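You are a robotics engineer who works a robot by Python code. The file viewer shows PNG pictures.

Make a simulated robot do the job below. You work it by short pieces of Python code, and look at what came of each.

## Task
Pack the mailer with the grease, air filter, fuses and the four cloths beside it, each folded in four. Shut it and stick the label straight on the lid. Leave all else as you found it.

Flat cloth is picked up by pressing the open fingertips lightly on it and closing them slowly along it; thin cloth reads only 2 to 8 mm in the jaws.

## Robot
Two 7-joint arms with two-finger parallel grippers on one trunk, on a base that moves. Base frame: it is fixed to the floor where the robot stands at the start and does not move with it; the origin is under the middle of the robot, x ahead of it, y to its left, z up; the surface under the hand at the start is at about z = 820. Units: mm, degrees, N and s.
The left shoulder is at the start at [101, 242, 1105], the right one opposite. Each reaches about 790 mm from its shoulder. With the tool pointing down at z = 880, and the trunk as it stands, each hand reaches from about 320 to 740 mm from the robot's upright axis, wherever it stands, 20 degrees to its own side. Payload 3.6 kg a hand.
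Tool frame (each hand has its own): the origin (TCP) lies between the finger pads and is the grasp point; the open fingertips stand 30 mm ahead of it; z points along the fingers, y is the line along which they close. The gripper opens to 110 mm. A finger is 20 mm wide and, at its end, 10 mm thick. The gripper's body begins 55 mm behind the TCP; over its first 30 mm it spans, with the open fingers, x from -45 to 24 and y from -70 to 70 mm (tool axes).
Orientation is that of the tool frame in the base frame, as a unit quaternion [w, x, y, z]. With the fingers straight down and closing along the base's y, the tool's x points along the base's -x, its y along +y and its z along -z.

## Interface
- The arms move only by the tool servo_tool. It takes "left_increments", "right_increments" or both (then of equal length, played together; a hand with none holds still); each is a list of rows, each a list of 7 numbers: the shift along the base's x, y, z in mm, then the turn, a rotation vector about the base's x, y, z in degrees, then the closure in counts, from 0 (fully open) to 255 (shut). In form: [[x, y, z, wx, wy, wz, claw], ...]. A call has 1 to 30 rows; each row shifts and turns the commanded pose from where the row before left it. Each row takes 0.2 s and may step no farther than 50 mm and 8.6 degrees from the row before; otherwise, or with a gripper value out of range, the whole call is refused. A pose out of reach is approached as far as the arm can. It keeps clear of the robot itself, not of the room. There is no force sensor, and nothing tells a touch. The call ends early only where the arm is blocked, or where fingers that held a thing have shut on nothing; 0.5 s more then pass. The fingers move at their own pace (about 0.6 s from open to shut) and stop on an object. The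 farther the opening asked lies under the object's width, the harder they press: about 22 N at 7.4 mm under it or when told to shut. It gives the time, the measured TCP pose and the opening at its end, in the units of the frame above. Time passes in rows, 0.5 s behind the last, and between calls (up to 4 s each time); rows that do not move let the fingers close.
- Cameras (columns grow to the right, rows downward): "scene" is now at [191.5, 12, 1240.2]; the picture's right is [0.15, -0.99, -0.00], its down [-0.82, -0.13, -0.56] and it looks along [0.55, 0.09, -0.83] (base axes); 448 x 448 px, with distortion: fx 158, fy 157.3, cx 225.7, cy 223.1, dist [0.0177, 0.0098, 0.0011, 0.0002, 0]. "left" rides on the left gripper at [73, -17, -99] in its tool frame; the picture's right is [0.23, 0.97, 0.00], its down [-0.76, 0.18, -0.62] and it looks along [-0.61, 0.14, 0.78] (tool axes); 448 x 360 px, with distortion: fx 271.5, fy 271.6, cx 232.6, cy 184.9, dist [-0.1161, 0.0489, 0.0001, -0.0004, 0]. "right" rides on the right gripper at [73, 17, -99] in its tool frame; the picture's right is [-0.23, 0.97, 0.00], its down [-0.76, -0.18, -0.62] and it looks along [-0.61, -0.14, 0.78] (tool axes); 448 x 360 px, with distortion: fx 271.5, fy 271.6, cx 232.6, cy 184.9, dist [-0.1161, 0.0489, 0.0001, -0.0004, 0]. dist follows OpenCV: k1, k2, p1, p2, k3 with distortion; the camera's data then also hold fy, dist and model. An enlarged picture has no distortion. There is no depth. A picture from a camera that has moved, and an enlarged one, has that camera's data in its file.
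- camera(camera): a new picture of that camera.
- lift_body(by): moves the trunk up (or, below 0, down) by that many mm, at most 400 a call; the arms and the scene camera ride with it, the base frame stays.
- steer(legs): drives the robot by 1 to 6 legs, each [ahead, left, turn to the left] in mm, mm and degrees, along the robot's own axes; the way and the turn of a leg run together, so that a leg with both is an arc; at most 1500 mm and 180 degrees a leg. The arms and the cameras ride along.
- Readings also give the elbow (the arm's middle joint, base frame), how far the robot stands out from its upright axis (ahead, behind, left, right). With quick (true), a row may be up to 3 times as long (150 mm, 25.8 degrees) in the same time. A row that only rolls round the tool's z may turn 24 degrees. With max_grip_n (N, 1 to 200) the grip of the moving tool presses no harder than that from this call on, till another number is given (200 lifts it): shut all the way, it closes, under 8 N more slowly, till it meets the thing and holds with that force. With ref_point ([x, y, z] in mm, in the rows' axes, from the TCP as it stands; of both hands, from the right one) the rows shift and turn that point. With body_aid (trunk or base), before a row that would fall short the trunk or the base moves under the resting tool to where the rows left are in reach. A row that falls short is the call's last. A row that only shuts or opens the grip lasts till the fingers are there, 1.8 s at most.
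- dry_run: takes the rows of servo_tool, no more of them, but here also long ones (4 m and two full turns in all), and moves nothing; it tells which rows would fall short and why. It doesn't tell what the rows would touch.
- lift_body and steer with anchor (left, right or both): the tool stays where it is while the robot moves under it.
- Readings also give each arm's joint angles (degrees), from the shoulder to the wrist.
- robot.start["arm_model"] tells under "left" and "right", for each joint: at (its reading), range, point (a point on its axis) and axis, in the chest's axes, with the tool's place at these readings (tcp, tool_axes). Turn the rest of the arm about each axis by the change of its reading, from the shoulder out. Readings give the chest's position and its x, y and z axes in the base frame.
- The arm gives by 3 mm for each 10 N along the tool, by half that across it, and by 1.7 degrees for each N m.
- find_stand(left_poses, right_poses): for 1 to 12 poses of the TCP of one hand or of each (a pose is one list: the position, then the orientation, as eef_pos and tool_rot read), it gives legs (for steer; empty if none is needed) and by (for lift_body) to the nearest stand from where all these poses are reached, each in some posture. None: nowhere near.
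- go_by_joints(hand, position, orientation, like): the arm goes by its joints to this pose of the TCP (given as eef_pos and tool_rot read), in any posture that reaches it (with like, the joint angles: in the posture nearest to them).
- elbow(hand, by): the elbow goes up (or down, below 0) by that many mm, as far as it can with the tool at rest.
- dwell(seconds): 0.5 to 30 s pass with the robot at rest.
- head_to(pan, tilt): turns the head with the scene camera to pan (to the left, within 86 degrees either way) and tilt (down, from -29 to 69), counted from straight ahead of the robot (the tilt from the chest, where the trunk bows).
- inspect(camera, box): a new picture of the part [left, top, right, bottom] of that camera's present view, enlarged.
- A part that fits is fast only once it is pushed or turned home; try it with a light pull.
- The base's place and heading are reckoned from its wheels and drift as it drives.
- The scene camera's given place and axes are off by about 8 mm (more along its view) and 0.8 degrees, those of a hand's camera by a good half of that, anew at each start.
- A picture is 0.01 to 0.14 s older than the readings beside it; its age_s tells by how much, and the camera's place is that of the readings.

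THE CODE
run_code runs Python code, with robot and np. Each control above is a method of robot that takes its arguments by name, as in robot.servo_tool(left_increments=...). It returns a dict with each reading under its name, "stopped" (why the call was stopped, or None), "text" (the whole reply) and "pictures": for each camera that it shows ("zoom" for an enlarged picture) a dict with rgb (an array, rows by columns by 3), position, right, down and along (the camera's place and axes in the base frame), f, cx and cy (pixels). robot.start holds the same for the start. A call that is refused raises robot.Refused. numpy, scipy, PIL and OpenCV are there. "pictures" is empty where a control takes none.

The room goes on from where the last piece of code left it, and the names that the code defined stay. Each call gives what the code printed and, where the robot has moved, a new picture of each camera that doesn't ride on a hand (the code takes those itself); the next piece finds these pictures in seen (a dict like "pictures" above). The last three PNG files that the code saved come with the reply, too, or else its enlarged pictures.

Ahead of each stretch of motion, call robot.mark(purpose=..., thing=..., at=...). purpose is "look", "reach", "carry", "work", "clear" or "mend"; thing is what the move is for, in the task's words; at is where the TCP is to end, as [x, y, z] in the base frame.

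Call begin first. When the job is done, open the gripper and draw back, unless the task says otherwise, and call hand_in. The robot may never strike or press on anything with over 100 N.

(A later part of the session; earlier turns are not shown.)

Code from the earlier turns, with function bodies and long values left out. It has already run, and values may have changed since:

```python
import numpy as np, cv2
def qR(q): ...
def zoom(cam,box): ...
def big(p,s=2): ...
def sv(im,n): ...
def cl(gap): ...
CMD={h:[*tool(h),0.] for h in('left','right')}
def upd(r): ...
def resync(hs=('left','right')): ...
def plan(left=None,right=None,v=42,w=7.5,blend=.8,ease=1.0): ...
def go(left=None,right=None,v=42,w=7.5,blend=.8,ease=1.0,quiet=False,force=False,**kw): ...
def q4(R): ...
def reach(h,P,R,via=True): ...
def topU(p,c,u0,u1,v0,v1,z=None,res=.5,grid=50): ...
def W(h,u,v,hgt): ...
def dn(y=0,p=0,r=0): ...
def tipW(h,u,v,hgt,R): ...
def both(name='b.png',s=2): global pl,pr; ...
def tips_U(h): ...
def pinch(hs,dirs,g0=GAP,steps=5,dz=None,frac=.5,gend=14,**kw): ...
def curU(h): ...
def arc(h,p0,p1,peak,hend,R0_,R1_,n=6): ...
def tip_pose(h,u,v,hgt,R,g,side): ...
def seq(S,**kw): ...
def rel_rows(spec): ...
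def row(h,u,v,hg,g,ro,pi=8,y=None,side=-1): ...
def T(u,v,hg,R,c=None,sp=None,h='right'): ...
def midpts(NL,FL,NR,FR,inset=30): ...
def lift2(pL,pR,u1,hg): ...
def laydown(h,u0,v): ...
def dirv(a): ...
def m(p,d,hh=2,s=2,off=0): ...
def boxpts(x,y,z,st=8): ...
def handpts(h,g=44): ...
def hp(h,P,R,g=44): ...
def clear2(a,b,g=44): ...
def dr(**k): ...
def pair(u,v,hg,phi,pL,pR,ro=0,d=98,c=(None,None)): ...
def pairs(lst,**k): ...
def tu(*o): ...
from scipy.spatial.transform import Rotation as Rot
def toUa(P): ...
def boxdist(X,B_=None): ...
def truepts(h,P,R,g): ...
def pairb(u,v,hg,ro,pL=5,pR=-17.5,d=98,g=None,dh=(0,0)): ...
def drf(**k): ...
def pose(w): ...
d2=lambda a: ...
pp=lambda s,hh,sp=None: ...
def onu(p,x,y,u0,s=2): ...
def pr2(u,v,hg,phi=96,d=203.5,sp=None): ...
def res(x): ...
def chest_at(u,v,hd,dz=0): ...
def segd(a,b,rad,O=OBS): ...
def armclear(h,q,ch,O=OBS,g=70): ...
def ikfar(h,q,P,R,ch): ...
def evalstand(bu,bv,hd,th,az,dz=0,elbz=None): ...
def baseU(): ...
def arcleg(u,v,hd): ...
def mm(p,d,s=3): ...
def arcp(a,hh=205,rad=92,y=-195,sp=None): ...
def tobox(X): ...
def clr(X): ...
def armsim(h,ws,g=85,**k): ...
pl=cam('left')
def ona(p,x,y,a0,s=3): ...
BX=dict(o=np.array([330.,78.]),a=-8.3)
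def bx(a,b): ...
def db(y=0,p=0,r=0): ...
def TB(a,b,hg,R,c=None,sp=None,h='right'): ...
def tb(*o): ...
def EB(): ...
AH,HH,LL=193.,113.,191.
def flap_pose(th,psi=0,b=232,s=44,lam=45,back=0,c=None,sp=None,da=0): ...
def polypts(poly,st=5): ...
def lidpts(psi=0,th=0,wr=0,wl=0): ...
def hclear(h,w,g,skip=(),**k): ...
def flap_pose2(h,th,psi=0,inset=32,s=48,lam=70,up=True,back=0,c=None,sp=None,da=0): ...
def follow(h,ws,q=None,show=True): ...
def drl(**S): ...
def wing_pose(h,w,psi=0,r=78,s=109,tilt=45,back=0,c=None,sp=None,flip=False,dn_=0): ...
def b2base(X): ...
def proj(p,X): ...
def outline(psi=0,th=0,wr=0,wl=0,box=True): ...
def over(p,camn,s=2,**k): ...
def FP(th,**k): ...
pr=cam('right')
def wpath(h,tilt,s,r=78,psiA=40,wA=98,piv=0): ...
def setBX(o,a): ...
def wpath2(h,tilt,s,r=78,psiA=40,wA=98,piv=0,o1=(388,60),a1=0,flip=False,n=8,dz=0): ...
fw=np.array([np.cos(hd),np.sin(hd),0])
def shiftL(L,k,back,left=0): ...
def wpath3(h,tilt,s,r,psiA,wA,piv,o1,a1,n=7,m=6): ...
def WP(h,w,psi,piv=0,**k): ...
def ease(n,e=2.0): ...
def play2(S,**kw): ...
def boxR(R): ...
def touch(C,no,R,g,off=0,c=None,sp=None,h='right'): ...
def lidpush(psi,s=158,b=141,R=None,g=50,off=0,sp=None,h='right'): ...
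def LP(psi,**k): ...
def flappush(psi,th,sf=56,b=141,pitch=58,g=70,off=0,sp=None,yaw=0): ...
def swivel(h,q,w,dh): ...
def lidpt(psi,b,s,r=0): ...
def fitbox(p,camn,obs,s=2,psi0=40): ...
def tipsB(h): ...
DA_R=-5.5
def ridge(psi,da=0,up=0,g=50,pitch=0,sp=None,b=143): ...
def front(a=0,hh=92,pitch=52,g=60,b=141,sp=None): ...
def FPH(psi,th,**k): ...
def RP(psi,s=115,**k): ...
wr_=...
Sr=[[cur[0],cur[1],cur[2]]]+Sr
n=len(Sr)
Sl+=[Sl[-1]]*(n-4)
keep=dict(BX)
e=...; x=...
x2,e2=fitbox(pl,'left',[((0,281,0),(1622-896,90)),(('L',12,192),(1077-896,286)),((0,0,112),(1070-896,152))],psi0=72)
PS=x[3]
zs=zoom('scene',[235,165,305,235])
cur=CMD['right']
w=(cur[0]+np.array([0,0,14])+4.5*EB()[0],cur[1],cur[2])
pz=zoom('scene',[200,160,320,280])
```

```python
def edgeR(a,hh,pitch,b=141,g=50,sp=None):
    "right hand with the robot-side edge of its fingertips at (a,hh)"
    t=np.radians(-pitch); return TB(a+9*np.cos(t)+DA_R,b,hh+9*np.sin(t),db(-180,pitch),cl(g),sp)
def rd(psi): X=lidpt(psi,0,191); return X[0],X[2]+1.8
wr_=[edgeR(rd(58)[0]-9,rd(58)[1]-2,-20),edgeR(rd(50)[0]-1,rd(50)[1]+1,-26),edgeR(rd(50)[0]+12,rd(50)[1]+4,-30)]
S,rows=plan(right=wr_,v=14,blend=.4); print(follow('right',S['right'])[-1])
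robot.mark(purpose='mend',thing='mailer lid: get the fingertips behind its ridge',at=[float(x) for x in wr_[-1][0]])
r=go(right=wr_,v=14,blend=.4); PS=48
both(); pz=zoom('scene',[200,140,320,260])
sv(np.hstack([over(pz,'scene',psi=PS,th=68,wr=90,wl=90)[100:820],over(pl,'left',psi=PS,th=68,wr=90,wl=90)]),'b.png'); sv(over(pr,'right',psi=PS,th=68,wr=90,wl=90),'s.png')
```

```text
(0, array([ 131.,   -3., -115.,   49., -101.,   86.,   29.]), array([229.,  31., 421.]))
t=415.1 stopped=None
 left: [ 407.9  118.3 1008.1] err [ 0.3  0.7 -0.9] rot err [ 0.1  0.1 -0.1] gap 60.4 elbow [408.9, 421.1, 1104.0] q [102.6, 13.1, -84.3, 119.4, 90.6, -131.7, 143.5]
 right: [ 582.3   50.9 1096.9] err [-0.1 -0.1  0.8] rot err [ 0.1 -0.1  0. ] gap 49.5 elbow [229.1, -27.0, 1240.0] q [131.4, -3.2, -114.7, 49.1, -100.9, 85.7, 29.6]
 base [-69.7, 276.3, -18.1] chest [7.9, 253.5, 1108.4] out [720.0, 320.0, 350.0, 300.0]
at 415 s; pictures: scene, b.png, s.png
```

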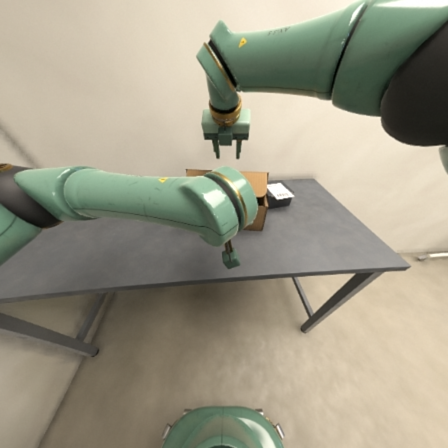

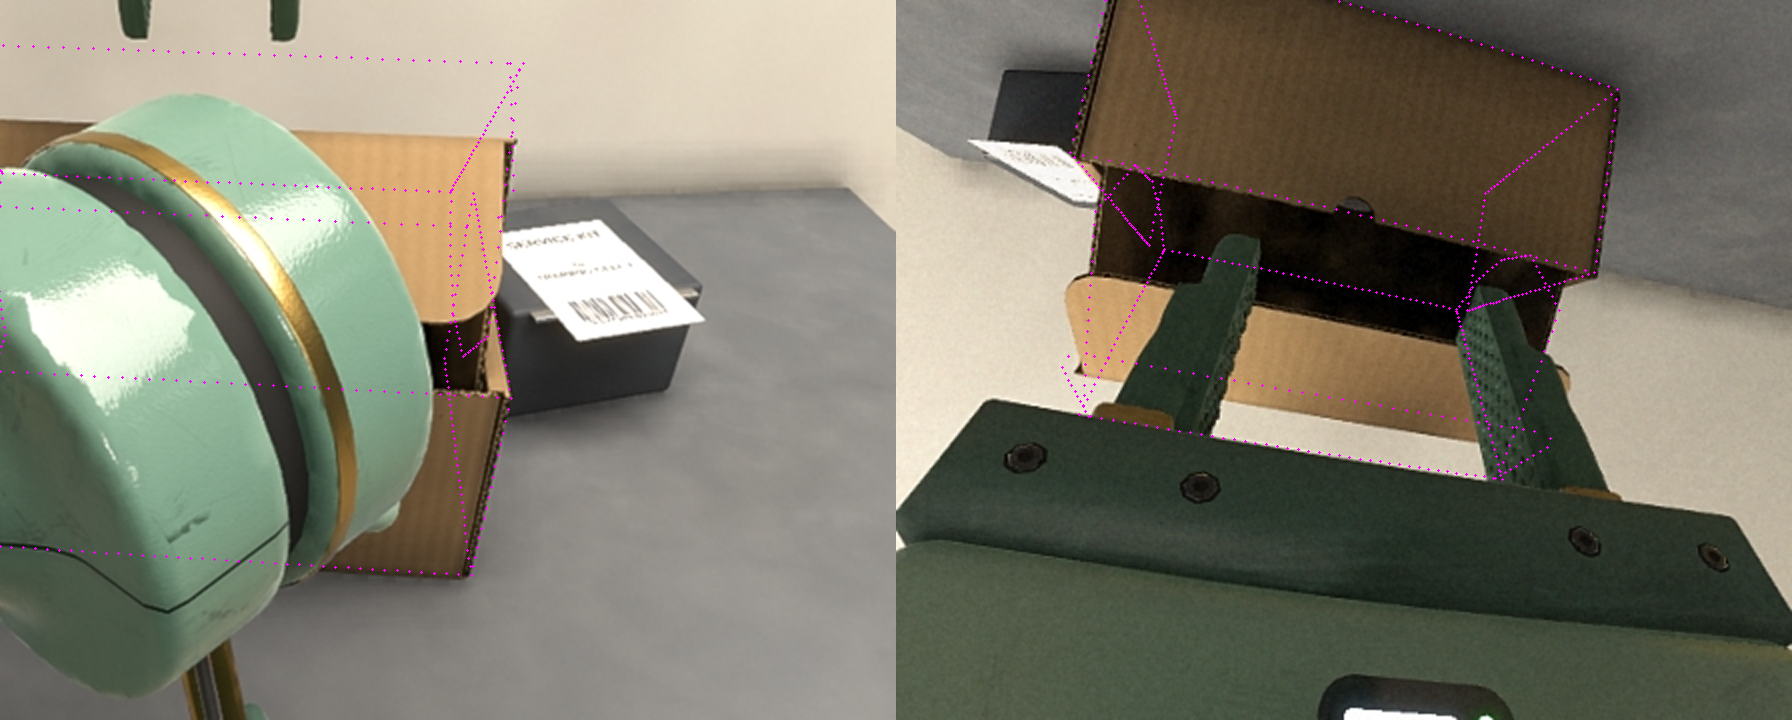

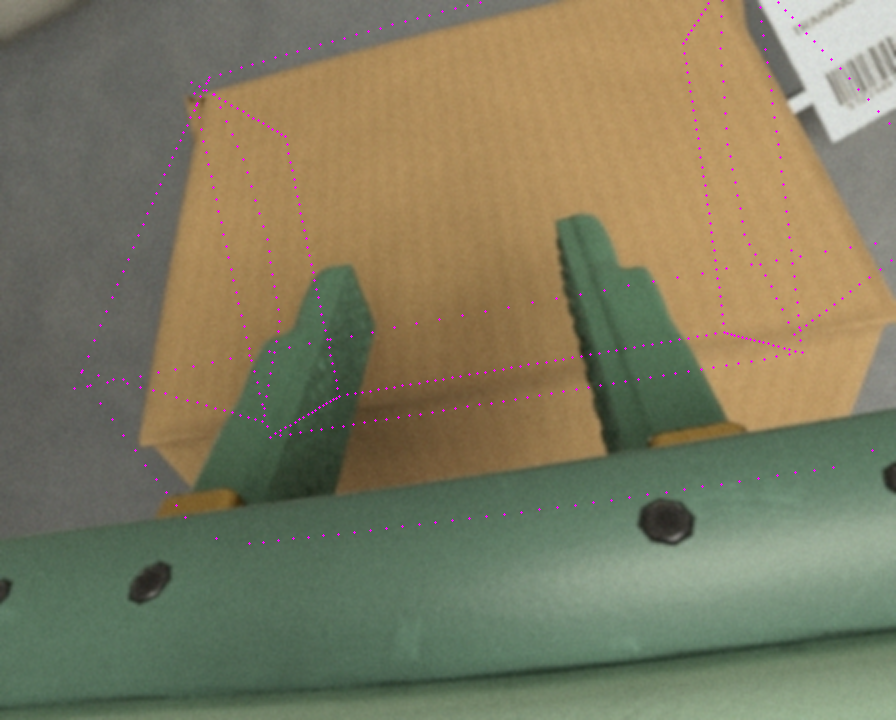

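```python
x,e=fitbox(pz,'scene',[((0,0,112),(510,393)),((0,0,0),(471,576)),(('L',12,192),(517,142))],psi0=59); print(x,e)
PS=x[3]; BXf=dict(BX)
RLp=db(-180,-28)
def RS_(psi,s,off=0,pitch=-28): return LP(psi,R=db(-180,pitch),s=s,b=141,off=off)
S0,_r=plan(right=[RS_(PS,158,off=10),RS_(PS,158,off=-1.5)],v=16); Sr=S0['right']; n0=len(Sr)
o1,a1=np.array([378,72.]),-6.0
for f in ease(9):
    setBX(BXf['o']+(o1-BXf['o'])*f,BXf['a']+(a1-BXf['a'])*f); Sr.append(RS_(PS,158,off=-1.5-1.5*min(1,3*f),pitch=-28+8*f))
S1,_r=plan(left=[TB(-64,141,197,db(0,50),cl(60),h='left')],v=10); Sl=S1['left']; Sl=Sl+[Sl[-1]]*(len(Sr)-len(Sl)); print(n0,len(S1['left']))
F=follow('right',Sr); print([f[0] for f in F],[int(f[1][3]) for f in F],hclear('right',Sr[-1],50,psi=PS,th=68,wr=90,wl=90),hclear('left',Sl[-1],60,psi=PS+3,th=68,wr=90,wl=90),clear2(Sl[-1],Sr[-1],60))
robot.mark(purpose='mend',thing='mailer: draw it forward to its place',at=[float(x) for x in Sr[-1][0]])
r=play2({'left':Sl,'right':Sr})
both(); pz=zoom('scene',[200,160,320,280])
sv(np.hstack([over(pz,'scene',psi=PS,th=68,wr=90,wl=90)[100:820],over(pl,'left',psi=PS,th=68,wr=90,wl=90)]),'b.png'); sv(over(pr,'right',psi=PS,th=68,wr=90,wl=90),'s.png')
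```

```text
[568.5  41.3  -7.8  54.6] [-1.  5.  1. -5.  0.  0.]
4 8
[0, 0, 0, 0, 0, 0, 0, 0, 0, 0, 0, 0, 0] [48, 45, 45, 47, 49, 54, 59, 64, 68, 72, 76, 79, 80] {'lid': 1, 'flap': 11, 'wr': 85, 'wl': 86, 'wall': 105} {'lid': 89, 'flap': 41, 'wr': 126, 'wl': 127, 'wall': 104} 86.48392193045802
t=417.9 stopped=None
 left: [ 352.7  140.1 1031.2] err [ 0.5  0.2 -1.1] rot err [-0.1  0.3  0. ] gap 60.4 elbow [399.2, 413.9, 1176.1] q [116.2, 11.3, -89.3, 128.8, 105.1, -132.8, 159.8]
 right: [ 483.    88.1 1059.3] err [-0.3 -0.3  0.7] rot err [-0.1 -0.1 -0.1] gap 49.5 elbow [201.9, -76.9, 1265.0] q [135.8, 7.0, -111.7, 79.7, -99.4, 87.8, 44.1]
 base [-69.7, 276.3, -18.1] chest [7.8, 253.4, 1108.8] out [640.0, 320.0, 340.0, 320.0]
at 418 s; pictures: scene, b.png, s.png
```

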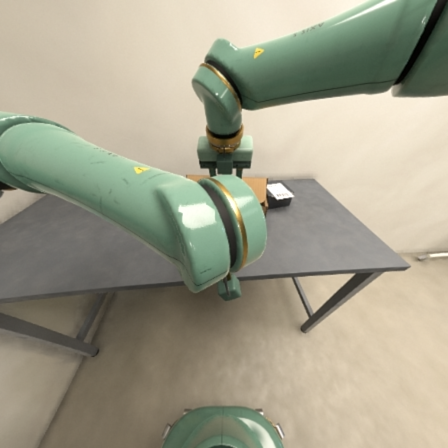

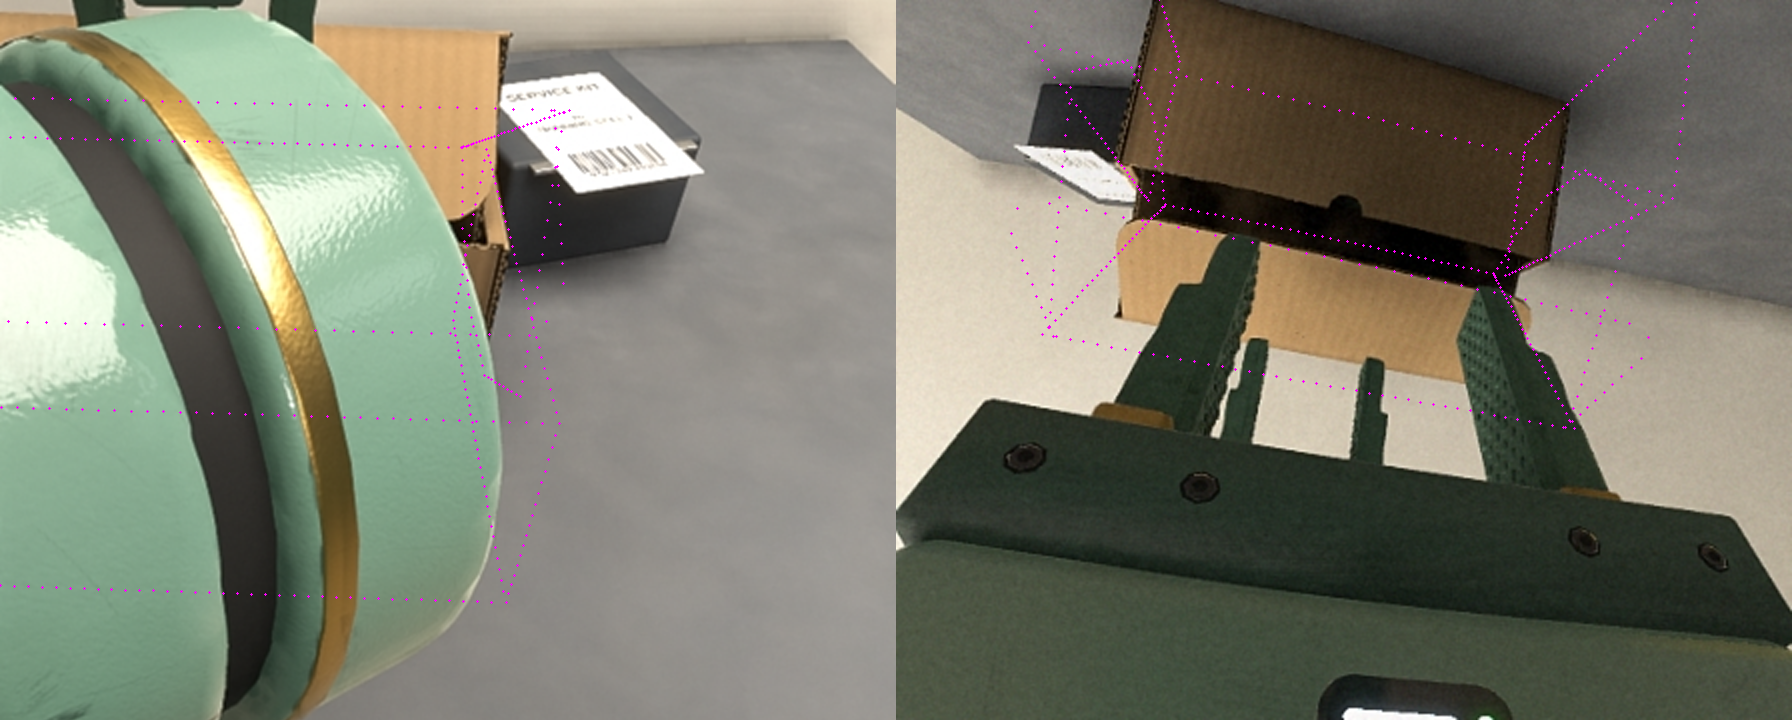

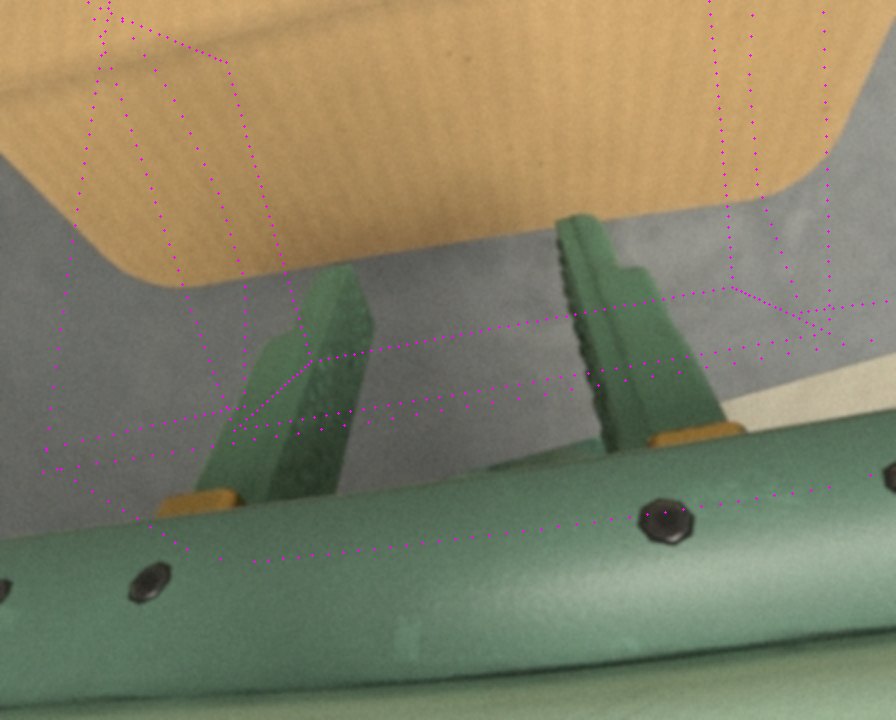

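```python
setBX(BXf['o'],BXf['a'])
x,e=fitbox(pz,'scene',[((0,0,112),(510,346)),((0,0,0),(472,529)),(('L',12,192),(513,135))],psi0=59); print(x,e)
x2,e2=fitbox(pl,'left',[((0,0,112),(1118-896,163)),((0,281,112),(1552-896,260)),((0,281,0),(1570-896,103)),(('L',12,192),(1114-896,317))],psi0=59); print(x2,e2)
PS=(x[3]+x2[3])/2
sv(np.hstack([over(pz,'scene',psi=PS,th=68,wr=90,wl=90)[100:820],over(pl,'left',psi=PS,th=68,wr=90,wl=90)]),'b.png'); print(tipsB('right'),tipsB('left'))
```

```text
[487.5  61.3  -5.7  62.1] [ 1.  3. -1. -3. -0.  0.]
[493.8  60.9  -7.2  61.6] [ 0. -4. -3. -4.  0. -1.  4.  0.]
[-49.6 137.5 206.4] [-179.8  131.6  197. ]
at 418 s; pictures: b.png
```

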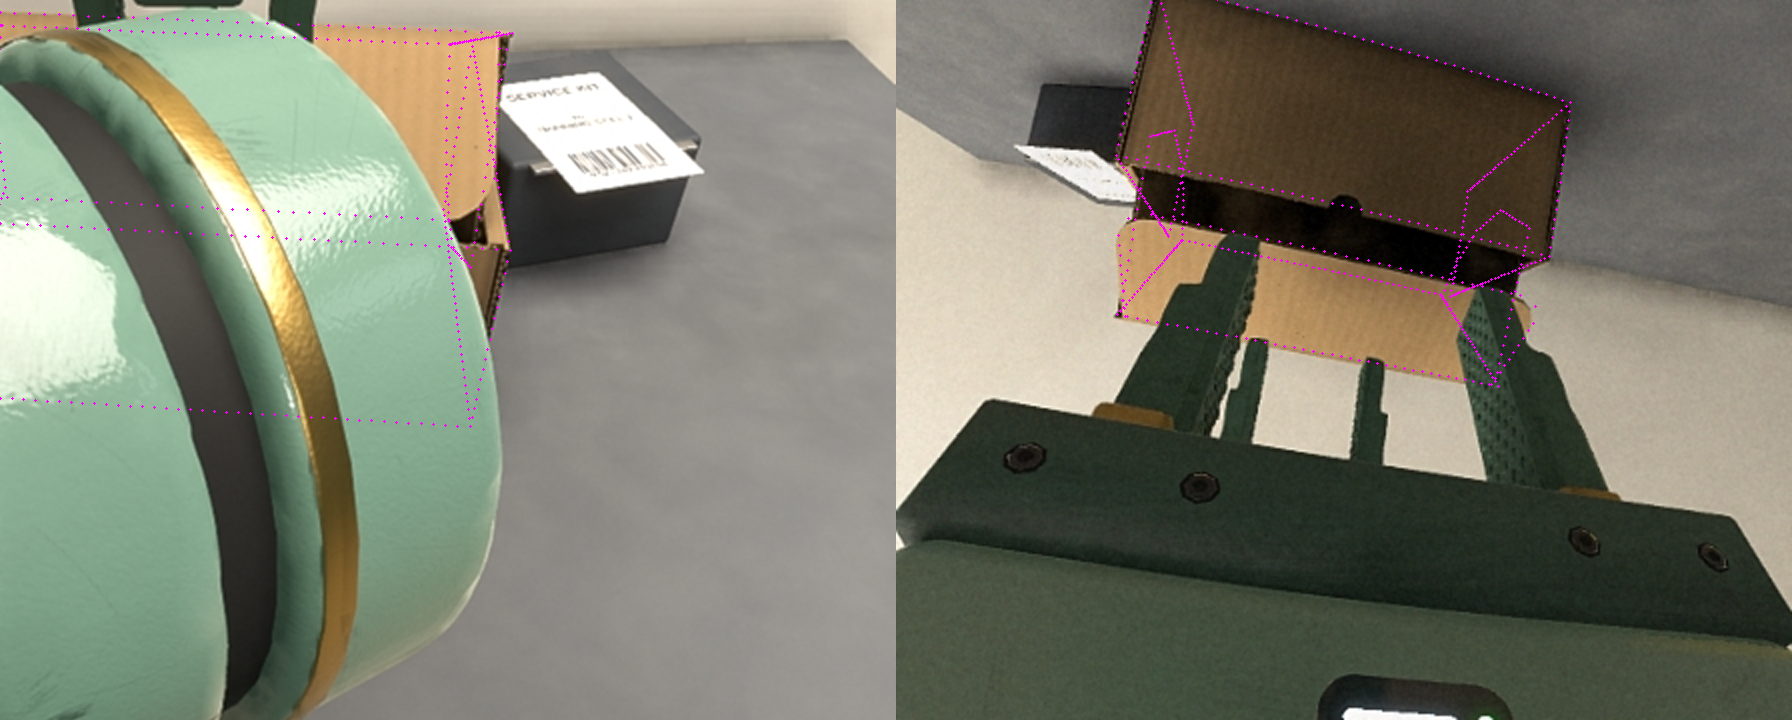

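```python
setBX([488,61.5],-7.8); BXf=dict(BX)
S0,_r=plan(right=[edgeR(-25,220,-23),edgeR(45,218,-28),RS_(PS,152,off=6),RS_(PS,152,off=-1.5)],v=26,blend=.5); Sr=S0['right']; n0=len(Sr)
print([min(hclear('right',w,50,psi=PS,th=68,wr=90,wl=90).values()) for w in Sr])
for f in ease(9):
    setBX(BXf['o']+(o1-BXf['o'])*f,BXf['a']+(a1-BXf['a'])*f); Sr.append(RS_(PS,152,off=-1.5-1.5*min(1,3*f),pitch=-28+10*f))
F=follow('right',Sr); print([f[0] for f in F],[int(f[1][3]) for f in F])
robot.mark(purpose='mend',thing='mailer: draw it forward to its place',at=[float(x) for x in Sr[-1][0]])
r=play2({'right':Sr})
both(); pz=zoom('scene',[200,160,320,280])
sv(np.hstack([over(pz,'scene',psi=PS,th=68,wr=90,wl=90)[:720],over(pl,'left',psi=PS,th=68,wr=90,wl=90)]),'b.png'); sv(over(pr,'right',psi=PS,th=68,wr=90,wl=90),'s.png')
```

```text
[44, 39, 26, 15, 15, 3, 0]
[0, 0, 0, 0, 0, 0, 0, 0, 0, 0, 0, 0, 0, 0, 0, 0] [78, 72, 67, 60, 55, 52, 53, 54, 58, 63, 67, 70, 74, 77, 80, 80]
t=421.4 stopped=None
 left: [ 352.5  140.1 1031.4] err [ 0.3  0.2 -0.9] rot err [-0.1  0.2  0.1] gap 60.4 elbow [398.9, 413.0, 1176.0] q [116.2, 11.3, -89.2, 128.8, 105.1, -132.8, 159.8]
 right: [ 479.2   89.1 1039.3] err [-0.3 -0.7  0.6] rot err [-0.1 -0.2  0.1] gap 49.5 elbow [206.1, -79.2, 1257.1] q [134.3, 7.2, -112.6, 80.9, -98.5, 86.2, 45.3]
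 base [-69.7, 276.3, -18.1] chest [7.7, 253.4, 1108.6] out [640.0, 320.0, 340.0, 320.0]
at 421 s; pictures: scene, b.png, s.png
```

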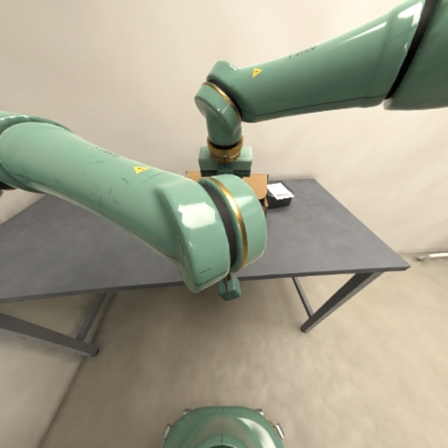

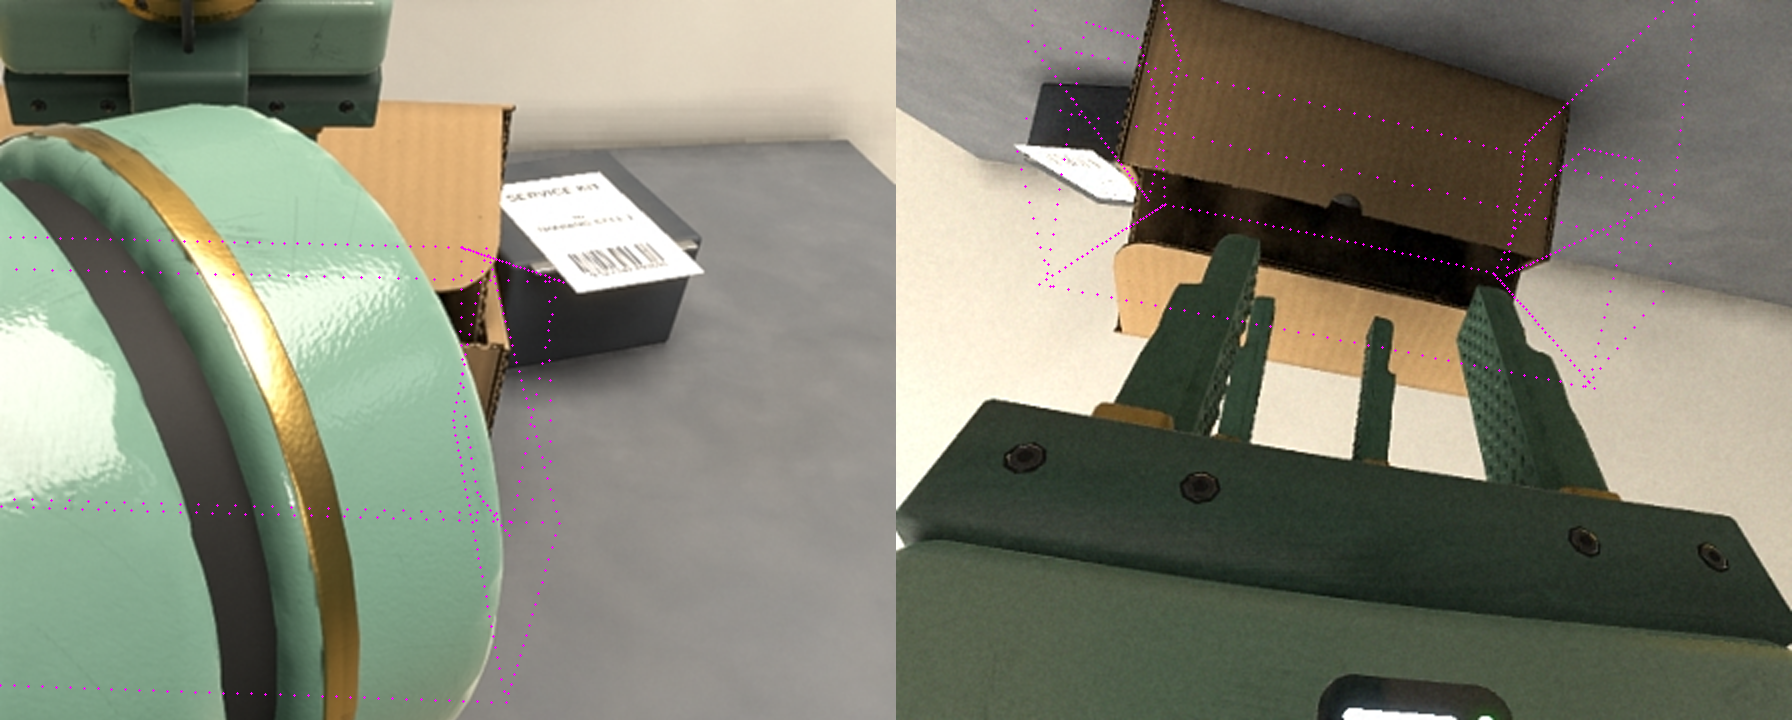

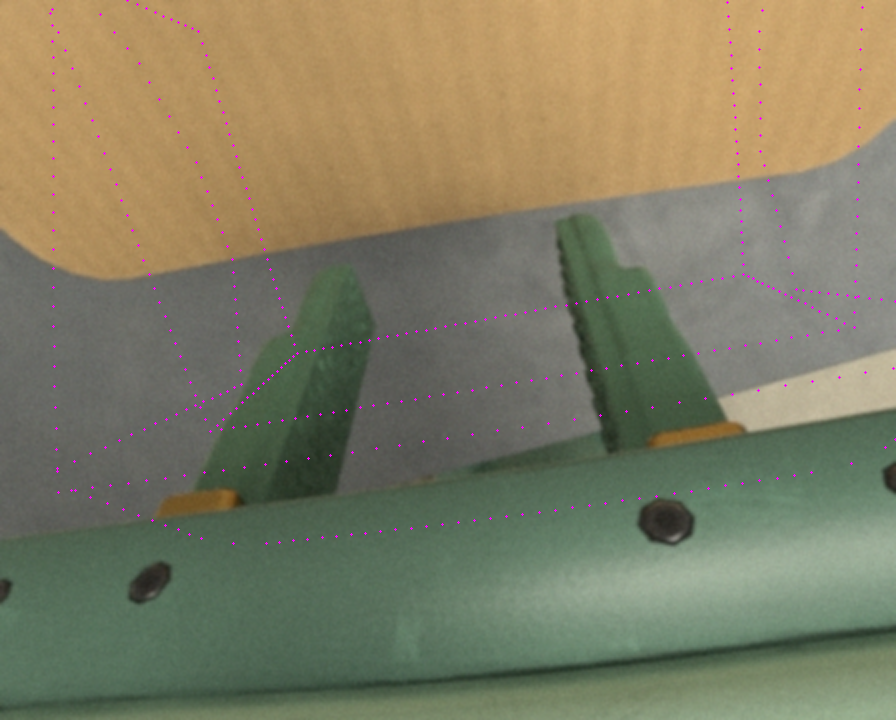

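```python
setBX(BXf['o'],BXf['a'])
x,e=fitbox(pz,'scene',[((0,0,112),(510,346)),((0,0,0),(472,529)),(('L',12,192),(515,108))],psi0=59); print(x,e)
PS=x[3]; assert 54<PS<62
print(tipsB('right'),tipsB('left'))
w=TB(8,141,240,db(-180,-16),cl(50))
S,_r=plan(right=[TB(-35,139,225,db(-180,-17),cl(50)),w],v=30); print([min(hclear('right',w_,50,psi=PS,th=68,wr=90,wl=90).values()) for w_ in S['right']])
print([min(hclear(h,(w_[0]+fw*d,w_[1]),60,psi=PS,th=68,wr=90,wl=90).values()) for h,w_ in (('right',w),('left',CMD['left'])) for d in (0,25,50,75,105,115)])
robot.mark(purpose='reach',thing='mailer lid and its tuck flap',at=[float(x) for x in w[0]+fw*105])
r=go(right=[TB(-35,139,225,db(-180,-17),cl(50)),w],v=30)
r=robot.steer(legs=[[105,0,0]]); upd(r); resync(); print(r['stopped'],baseU(),tipsB('right'),tipsB('left'))
both(); pz=zoom('scene',[200,150,320,270])
sv(np.hstack([over(pz,'scene',psi=PS,th=68,wr=90,wl=90)[:720],over(pl,'left',psi=PS,th=68,wr=90,wl=90)]),'b.png'); sv(over(pr,'right',psi=PS,th=68,wr=90,wl=90),'s.png')
```

```text
[487.3  61.4  -5.7  58.9] [ 1.  3. -1. -3.  0.  0.]
[-53.5 138.3 186.2] [-178.8  134.4  197. ]
[30, 41, 35, 33]
[33, 26, 31, 44, 60, 65, 142, 118, 95, 74, 50, 43]
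t=422.6 stopped=None
 left: [ 352.6  140.1 1031.3] err [ 0.4  0.2 -1. ] rot err [-0.1  0.2 -0. ] gap 60.4 elbow [398.9, 413.0, 1176.0] q [116.3, 11.3, -89.3, 128.8, 105.1, -132.8, 159.8]
 right: [ 538.    69.4 1093.5] err [-0.6  0.3  0.7] rot err [ 0.1 -0.1  0.1] gap 49.5 elbow [224.9, -28.0, 1249.2] q [133.1, -2.9, -114.5, 49.5, -93.1, 97.8, 21.0]
 base [-69.7, 276.3, -18.1] chest [7.8, 253.5, 1108.6] out [710.0, 320.0, 340.0, 300.0]
None [-33.1 245.1  -4.3] [112.6 149.8 239.7] [-74.  142.9 195.8]
at 425 s; pictures: scene, b.png, s.png
```

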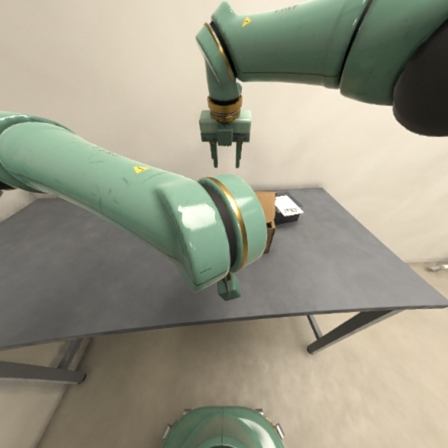

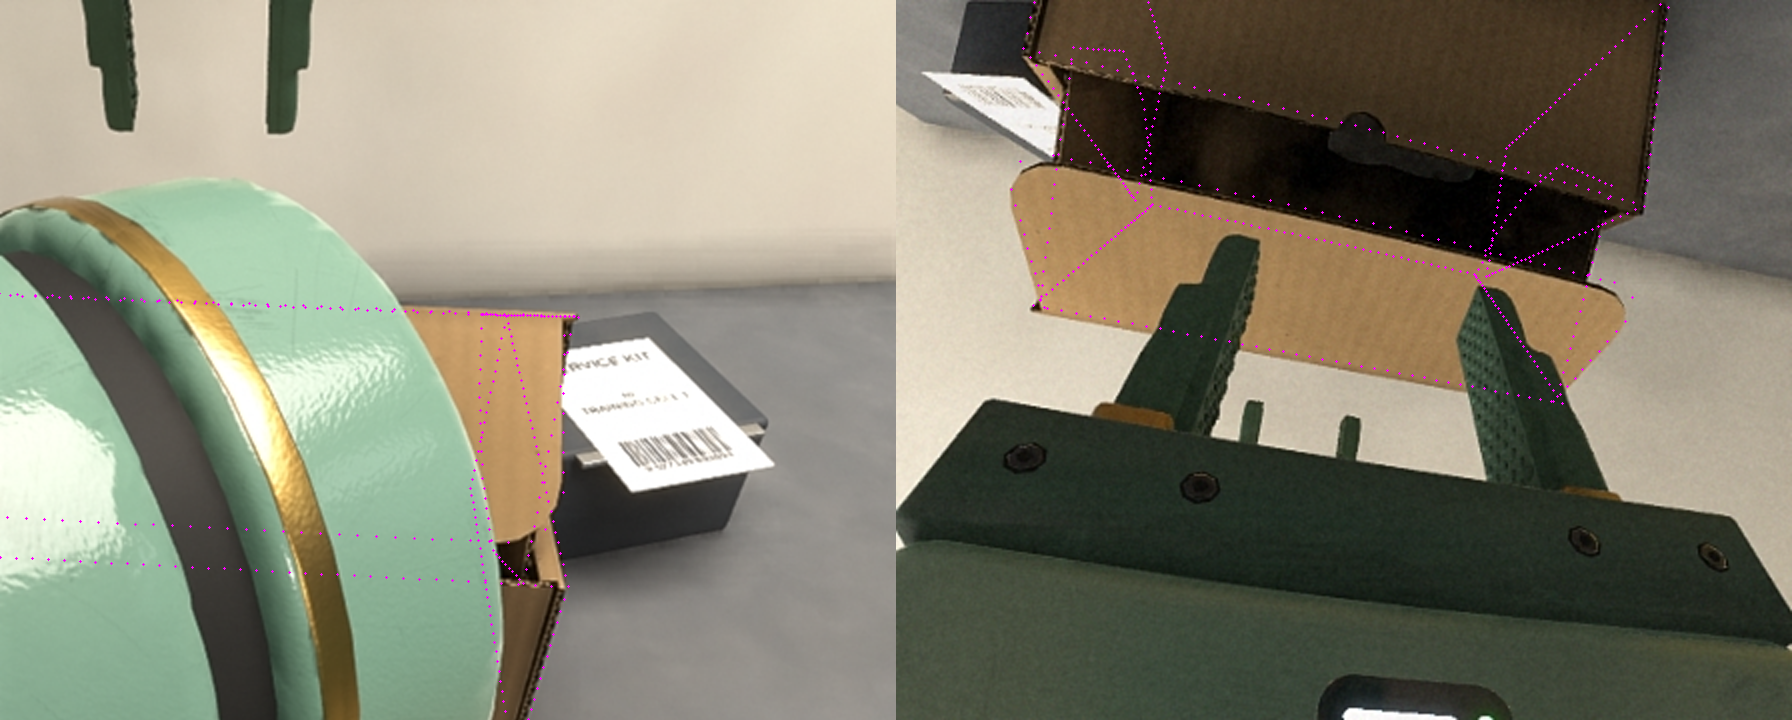

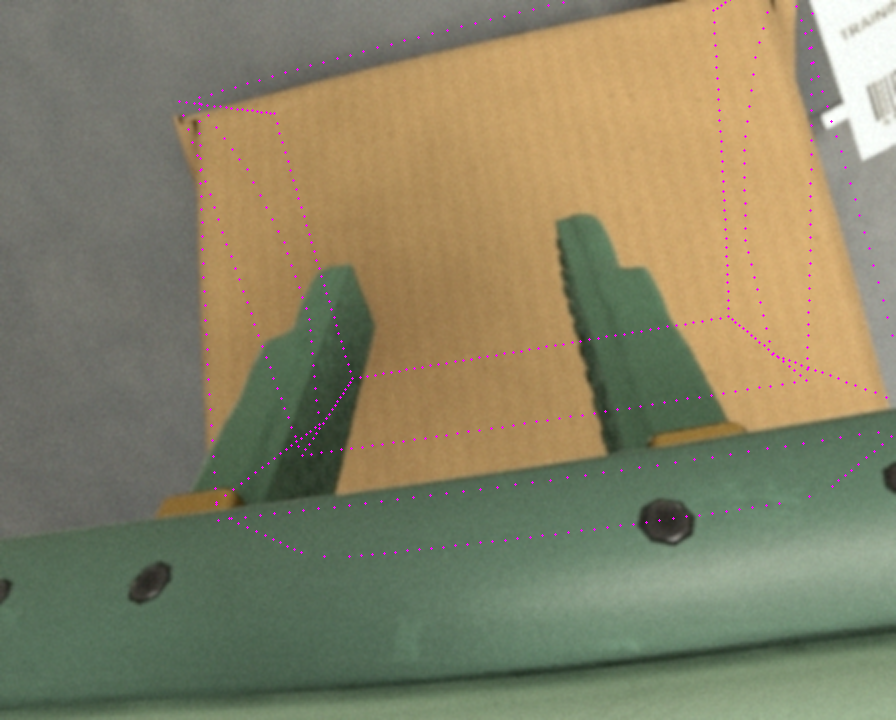

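```python
DA_L=-1
S0,_r=plan(right=[RS_(PS,100,off=12,pitch=-16),RS_(PS,100,off=0,pitch=-16)],v=22); Sr=S0['right']; n0=len(Sr)
S1,_r=plan(left=[FPH(PS,68,sf=66,off=3)],v=14); Sl=S1['left']; n=max(n0,len(Sl)); Sl=Sl+[Sl[-1]]*(n-len(Sl)); Sr=Sr+[Sr[-1]]*(n-n0)
for f in ease(8):
    p_=PS+(61.3-PS)*f
    Sl.append(FPH(p_,68+42*f,sf=66-2*f)); Sr.append(RS_(p_,100,off=-2*min(1,2*f),pitch=-16))
F=follow('right',Sr); print([f[0] for f in F],[int(f[1][3]) for f in F],hclear('right',Sr[-1],50,psi=61.3,th=110,wr=90,wl=90),hclear('left',Sl[-1],60,psi=61.3,th=110,wr=90,wl=90),min(clear2(a,b,60) for a,b in zip(Sl,Sr)))
robot.mark(purpose='work',thing='tuck flap: push it in behind the front wall',at=[float(x) for x in Sl[-1][0]])
r=play2({'left':Sl,'right':Sr}); PS=61.3
both(); pz=zoom('scene',[200,170,320,290])
sv(np.hstack([over(pz,'scene',psi=PS,th=110,wr=90,wl=90)[:720],over(pl,'left',psi=PS,th=110,wr=90,wl=90)]),'b.png'); sv(over(pr,'right',psi=PS,th=110,wr=90,wl=90),'s.png')
```

```text
[0, 0, 0, 0, 0, 0, 0, 0, 0, 0, 0, 0, 0] [51, 53, 56, 59, 60, 61, 61, 61, 62, 62, 62, 62, 62] {'lid': 2, 'flap': 36, 'wr': 85, 'wl': 85, 'wall': 90} {'lid': 53, 'flap': 3, 'wr': 88, 'wl': 89, 'wall': 15} 72.07220706238853
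t=427.5 stopped=None
 left: [526.1  77.6 970. ] err [-1.6  0.7 -0.1] rot err [ 0.3 -0.1  0.4] gap 60.4 elbow [508.0, 395.0, 1077.9] q [98.0, 14.1, -87.5, 116.0, 78.1, -122.0, 134.5]
 right: [ 630.8   31.8 1016.7] err [-0.7  0.2  0.8] rot err [ 0.1  0.1 -0. ] gap 49.4 elbow [329.9, -90.2, 1222.2] q [127.5, 2.1, -114.9, 61.9, -96.4, 87.7, 33.3]
 base [27.8, 245.8, -18.5] chest [106.4, 221.5, 1108.5] out [700.0, 310.0, 350.0, 310.0]
at 428 s; pictures: scene, b.png, s.png
```

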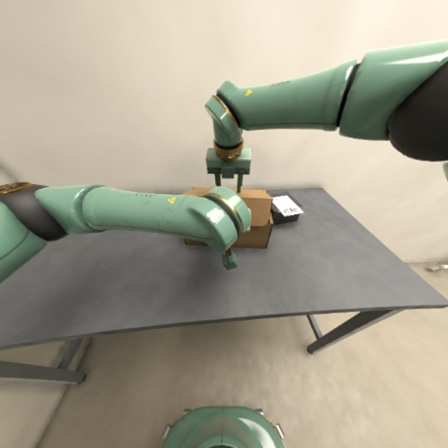

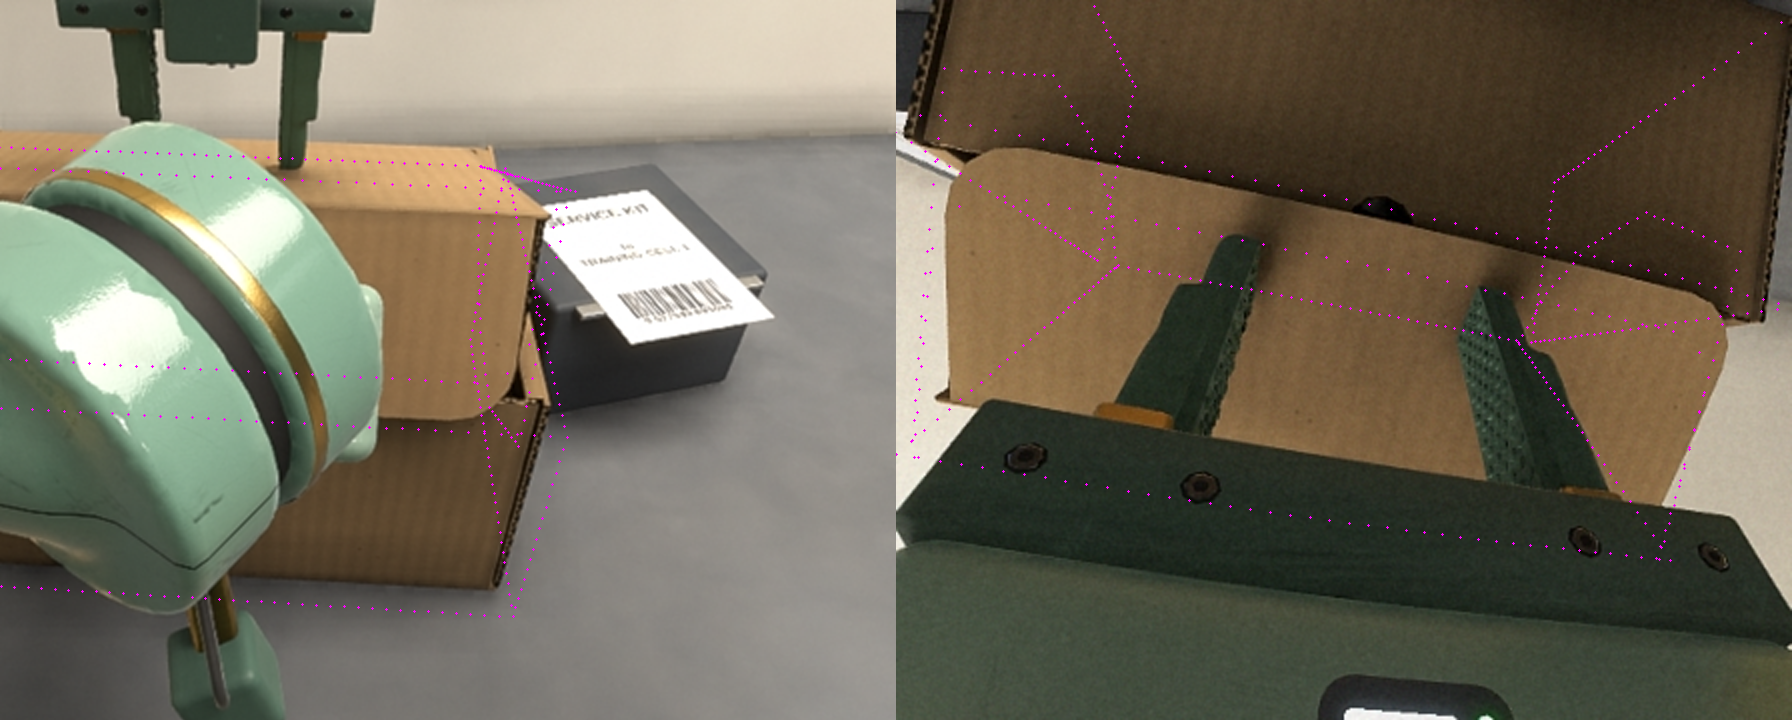

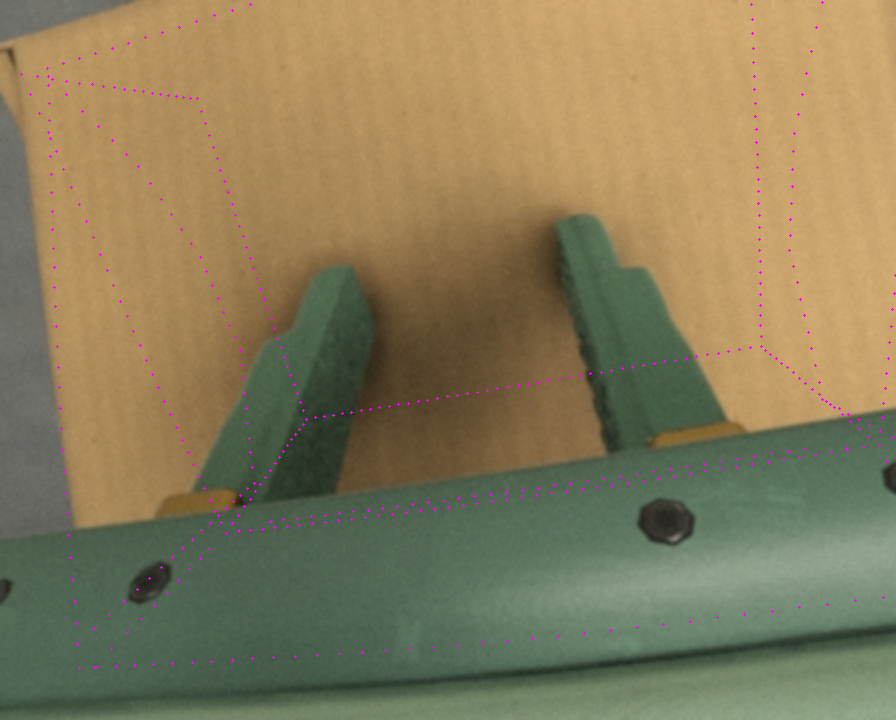

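```python
x,e=fitbox(pz,'scene',[((0,0,112),(548,400)),((0,0,0),(500,587)),(('L',12,192),(548,216)),((194,0,112),(493,149))],psi0=67); print(x,e)
x2,e2=fitbox(pl,'left',[((0,0,112),(905-896,135)),((0,281,112),(1765-896,320)),(('L',12,192),(937-896,398))],psi0=67); print(x2,e2)
setBX(x[:2],-8.0); PS=x[3]; print(tipsB('right'),tipsB('left'),bx(194,0))
def hook(pitch=-28,b=115,gap=0,depth=14,g=90,sp=None):
    t=np.radians(-pitch); return edgeR(195+gap+depth*np.tan(t),114-depth,pitch,b=b,g=g,sp=sp)
for p_ in (-32,-28,-24,-20): print(p_,follow('right',[hook(p_,gap=10)])[-1],hclear('right',hook(p_),90,psi=60,th=68,wr=90,wl=90))
sv(np.hstack([over(pz,'scene',psi=PS,th=97,wr=90,wl=90)[:720],over(pl,'left',psi=PS,th=97,wr=90,wl=90)]),'b.png')
```

```text
[506.9  63.5  -7.9  67. ] [-0.  4. -2. -4.  2.  0. -0. -1.]
[504.9  64.3  -7.7  67.2] [ 3. -3. -1. -5. -2.  0.]
[ 89.3 136.8 163.1] [-11.4 136.4 134.8] [699.   36.5]
-32 (0, array([ 112.,   -6., -117.,   34., -103.,   69.,   28.]), array([361.,  34., 320.])) {'lid': 0, 'flap': 38, 'wr': 37, 'wl': 90, 'wall': 0}
-28 (0, array([ 108.,  -13., -116.,   15.,  -99.,   76.,   13.]), array([355.,  75., 299.])) {'lid': 0, 'flap': 51, 'wr': 38, 'wl': 90, 'wall': 0}
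-24 (10, array([ 110.,  -11., -119.,   20.,  -95.,   77.,   14.]), array([358.,  61., 308.])) {'lid': 1, 'flap': 65, 'wr': 38, 'wl': 90, 'wall': 0}
-20 (19, array([ 111.,  -12., -129.,   17.,  -81.,   78.,   10.]), array([357.,  66., 308.])) {'lid': 1, 'flap': 78, 'wr': 39, 'wl': 90, 'wall': 0}
at 428 s; pictures: b.png
```

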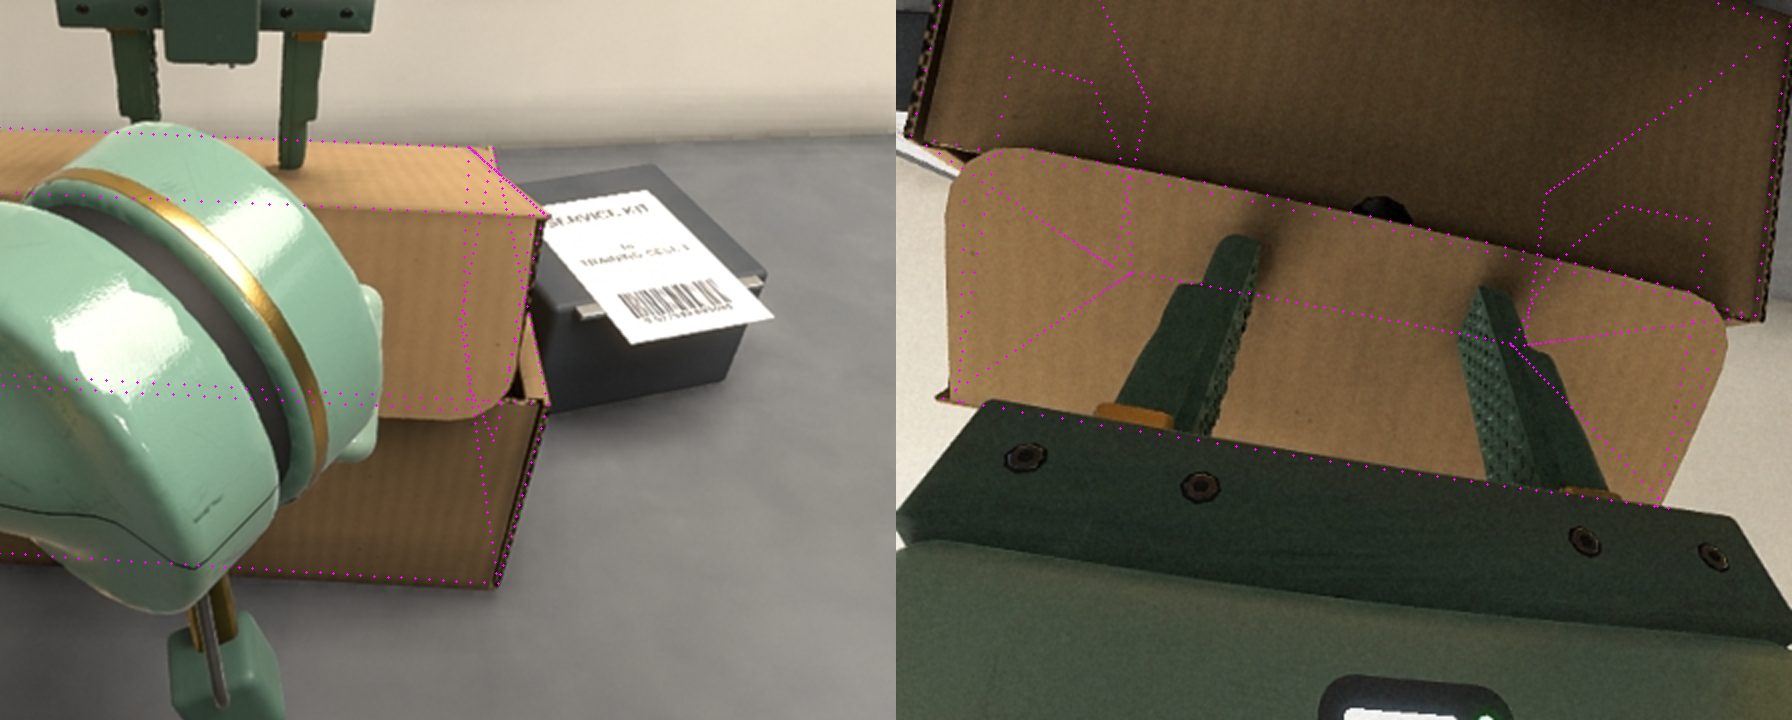

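```python
BXg=dict(BX)
def vee(psi,th,sf=62,p=60,b=135,back=0,gx=5,roll=1,g=None,sp=None):
    "left hand, jaws upright: lower fingertip on the flap, upper finger gx above the ridge"
    p_=np.radians(psi); t=np.radians(psi+th); q=np.radians(p)
    K=np.array([AH-LL*np.sin(p_),HH+LL*np.cos(p_)]); f=np.array([-np.sin(t),np.cos(t)]); no=np.array([np.cos(t),np.sin(t)])
    d=np.array([np.sin(q),-np.cos(q)]); n=np.array([np.cos(q),np.sin(q)])
    C=K+sf*f+1.5*no; C=C+max(0,9*(n@no))*no      # outer edge touches first while the flap is flat-ish
    gap=(K-C)@n+2.2+gx if g is None else g
    M=C+gap/2*n-back*d
    return TB(M[0]+DA_L,b,M[1],db(0,p)*Rot.from_euler('z',90*roll,degrees=True),cl(gap),sp,h='left')
for ou in (440,410,395):
  setBX([ou,70],-7)
  for roll in (1,-1):
    L=[TB(-50,137,160,db(0,50),cl(60),h='left')]+[(vee(60,68,back=28)[0],db(0,55)*Rot.from_euler('z',a_*roll,degrees=True)) for a_ in (20,45,70)]+[vee(60,68,back=28,roll=roll),vee(60,68,roll=roll),vee(60,90,roll=roll),vee(60,110,roll=roll),vee(69,108,sf=47,gx=0,roll=roll)]
    F=follow('left',L); print(ou,roll,[f[0] for f in F],F[4][1],F[4][2],F[-1][1],F[-1][2])
setBX(BXg['o'],BXg['a'])
```

```text
440 1 [0, 0, 0, 0, 0, 0, 0, 0, 0] [ 109.    8.  -85.  133.  115. -163.   91.] [395. 473. 318.] [  77.    9.  -74.  125.   72. -153.   51.] [369. 483. 155.]
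440 -1 [0, 14, 59, 101, 144, 140, 138, 140, 145] [ 154.   21. -117.  118.  114.  -55.  169.] [290. 553. 510.] [ 154.    9. -124.  109.  116.  -51.  169.] [295. 493. 516.]
410 1 [0, 0, 0, 0, 0, 0, 0, 0, 0] [ 148.   -0. -106.  136.  100. -107.   81.] [309. 436. 499.] [ 135.   -0. -117.  129.   84. -107.   79.] [354. 434. 437.]
410 -1 [0, 29, 75, 119, 161, 157, 155, 151, 162] [ 147.   30. -107.  124.  109.  -60.  169.] [304. 596. 476.] [ 147.   20. -114.  115.  111.  -59.  169.] [316. 544. 486.]
395 1 [0, 0, 0, 0, 0, 0, 0, 0, 0] [ 149.   -2. -105.  137.  103. -108.   84.] [301. 427. 505.] [ 136.   -2. -116.  131.   86. -108.   82.] [348. 424. 445.]
395 -1 [0, 29, 74, 118, 160, 155, 153, 149, 156] [ 149.   28. -109.  126.  110.  -59.  171.] [298. 588. 487.] [ 149.   16. -118.  116.  112.  -55.  171.] [310. 526. 498.]
at 428 s; pictures: none, as the robot has not moved
```

```python
OF,AF=np.array([425,70.]),-7.0
setBX(OF,AF); wv=vee(60,68,back=30); setBX(BXg['o'],BXg['a'])
Rm=lambda p,a_: db(0,p)*Rot.from_euler('z',a_,degrees=True)
wl=[TB(-55,136,165,Rm(48,8),cl(60),h='left'),TB(-100,134,205,Rm(50,50),cl(64),h='left'),wv]
wr_=[edgeR(105,183,-21,b=130,g=65),edgeR(196,152,-32,b=116,g=88),hook(-32,gap=9)]
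S,rows=plan(left=wl,right=wr_,v=26,blend=.6); print(len(S['left']))
print([min(hclear('left',w,64,psi=60,th=68,wr=90,wl=90).values()) for w in S['left']],[min(hclear('right',w,88,psi=60,th=68,wr=90,wl=90).values()) for w in S['right']])
for h in S:
    F=follow(h,S[h]); print([f[0] for f in F],[int(f[2][2]) for f in F],F[-1][1])
print(drl(**S))
```

```text
15
[1, 1, 19, 30, 41, 51, 61, 72, 81, 86, 91, 95, 99, 103, 104] [1, 1, 10, 16, 18, 21, 23, 26, 28, 28, 23, 15, 8, 5, 4]
[0, 0, 0, 0, 0, 0, 0, 0, 0, 0, 0, 0, 0, 0, 0] [263, 280, 297, 307, 316, 325, 334, 342, 349, 355, 360, 365, 369, 373, 373] [ 119.    6.  -91.  135.  111. -148.   89.]
[0, 0, 0, 0, 0, 0, 0, 0, 0, 0, 0, 0, 0, 0, 0] [404, 408, 409, 405, 399, 393, 386, 379, 371, 363, 354, 345, 335, 325, 321] [ 112.   -5. -117.   35. -104.   69.   29.]
every row is in reach
at 428 s; pictures: scene
```

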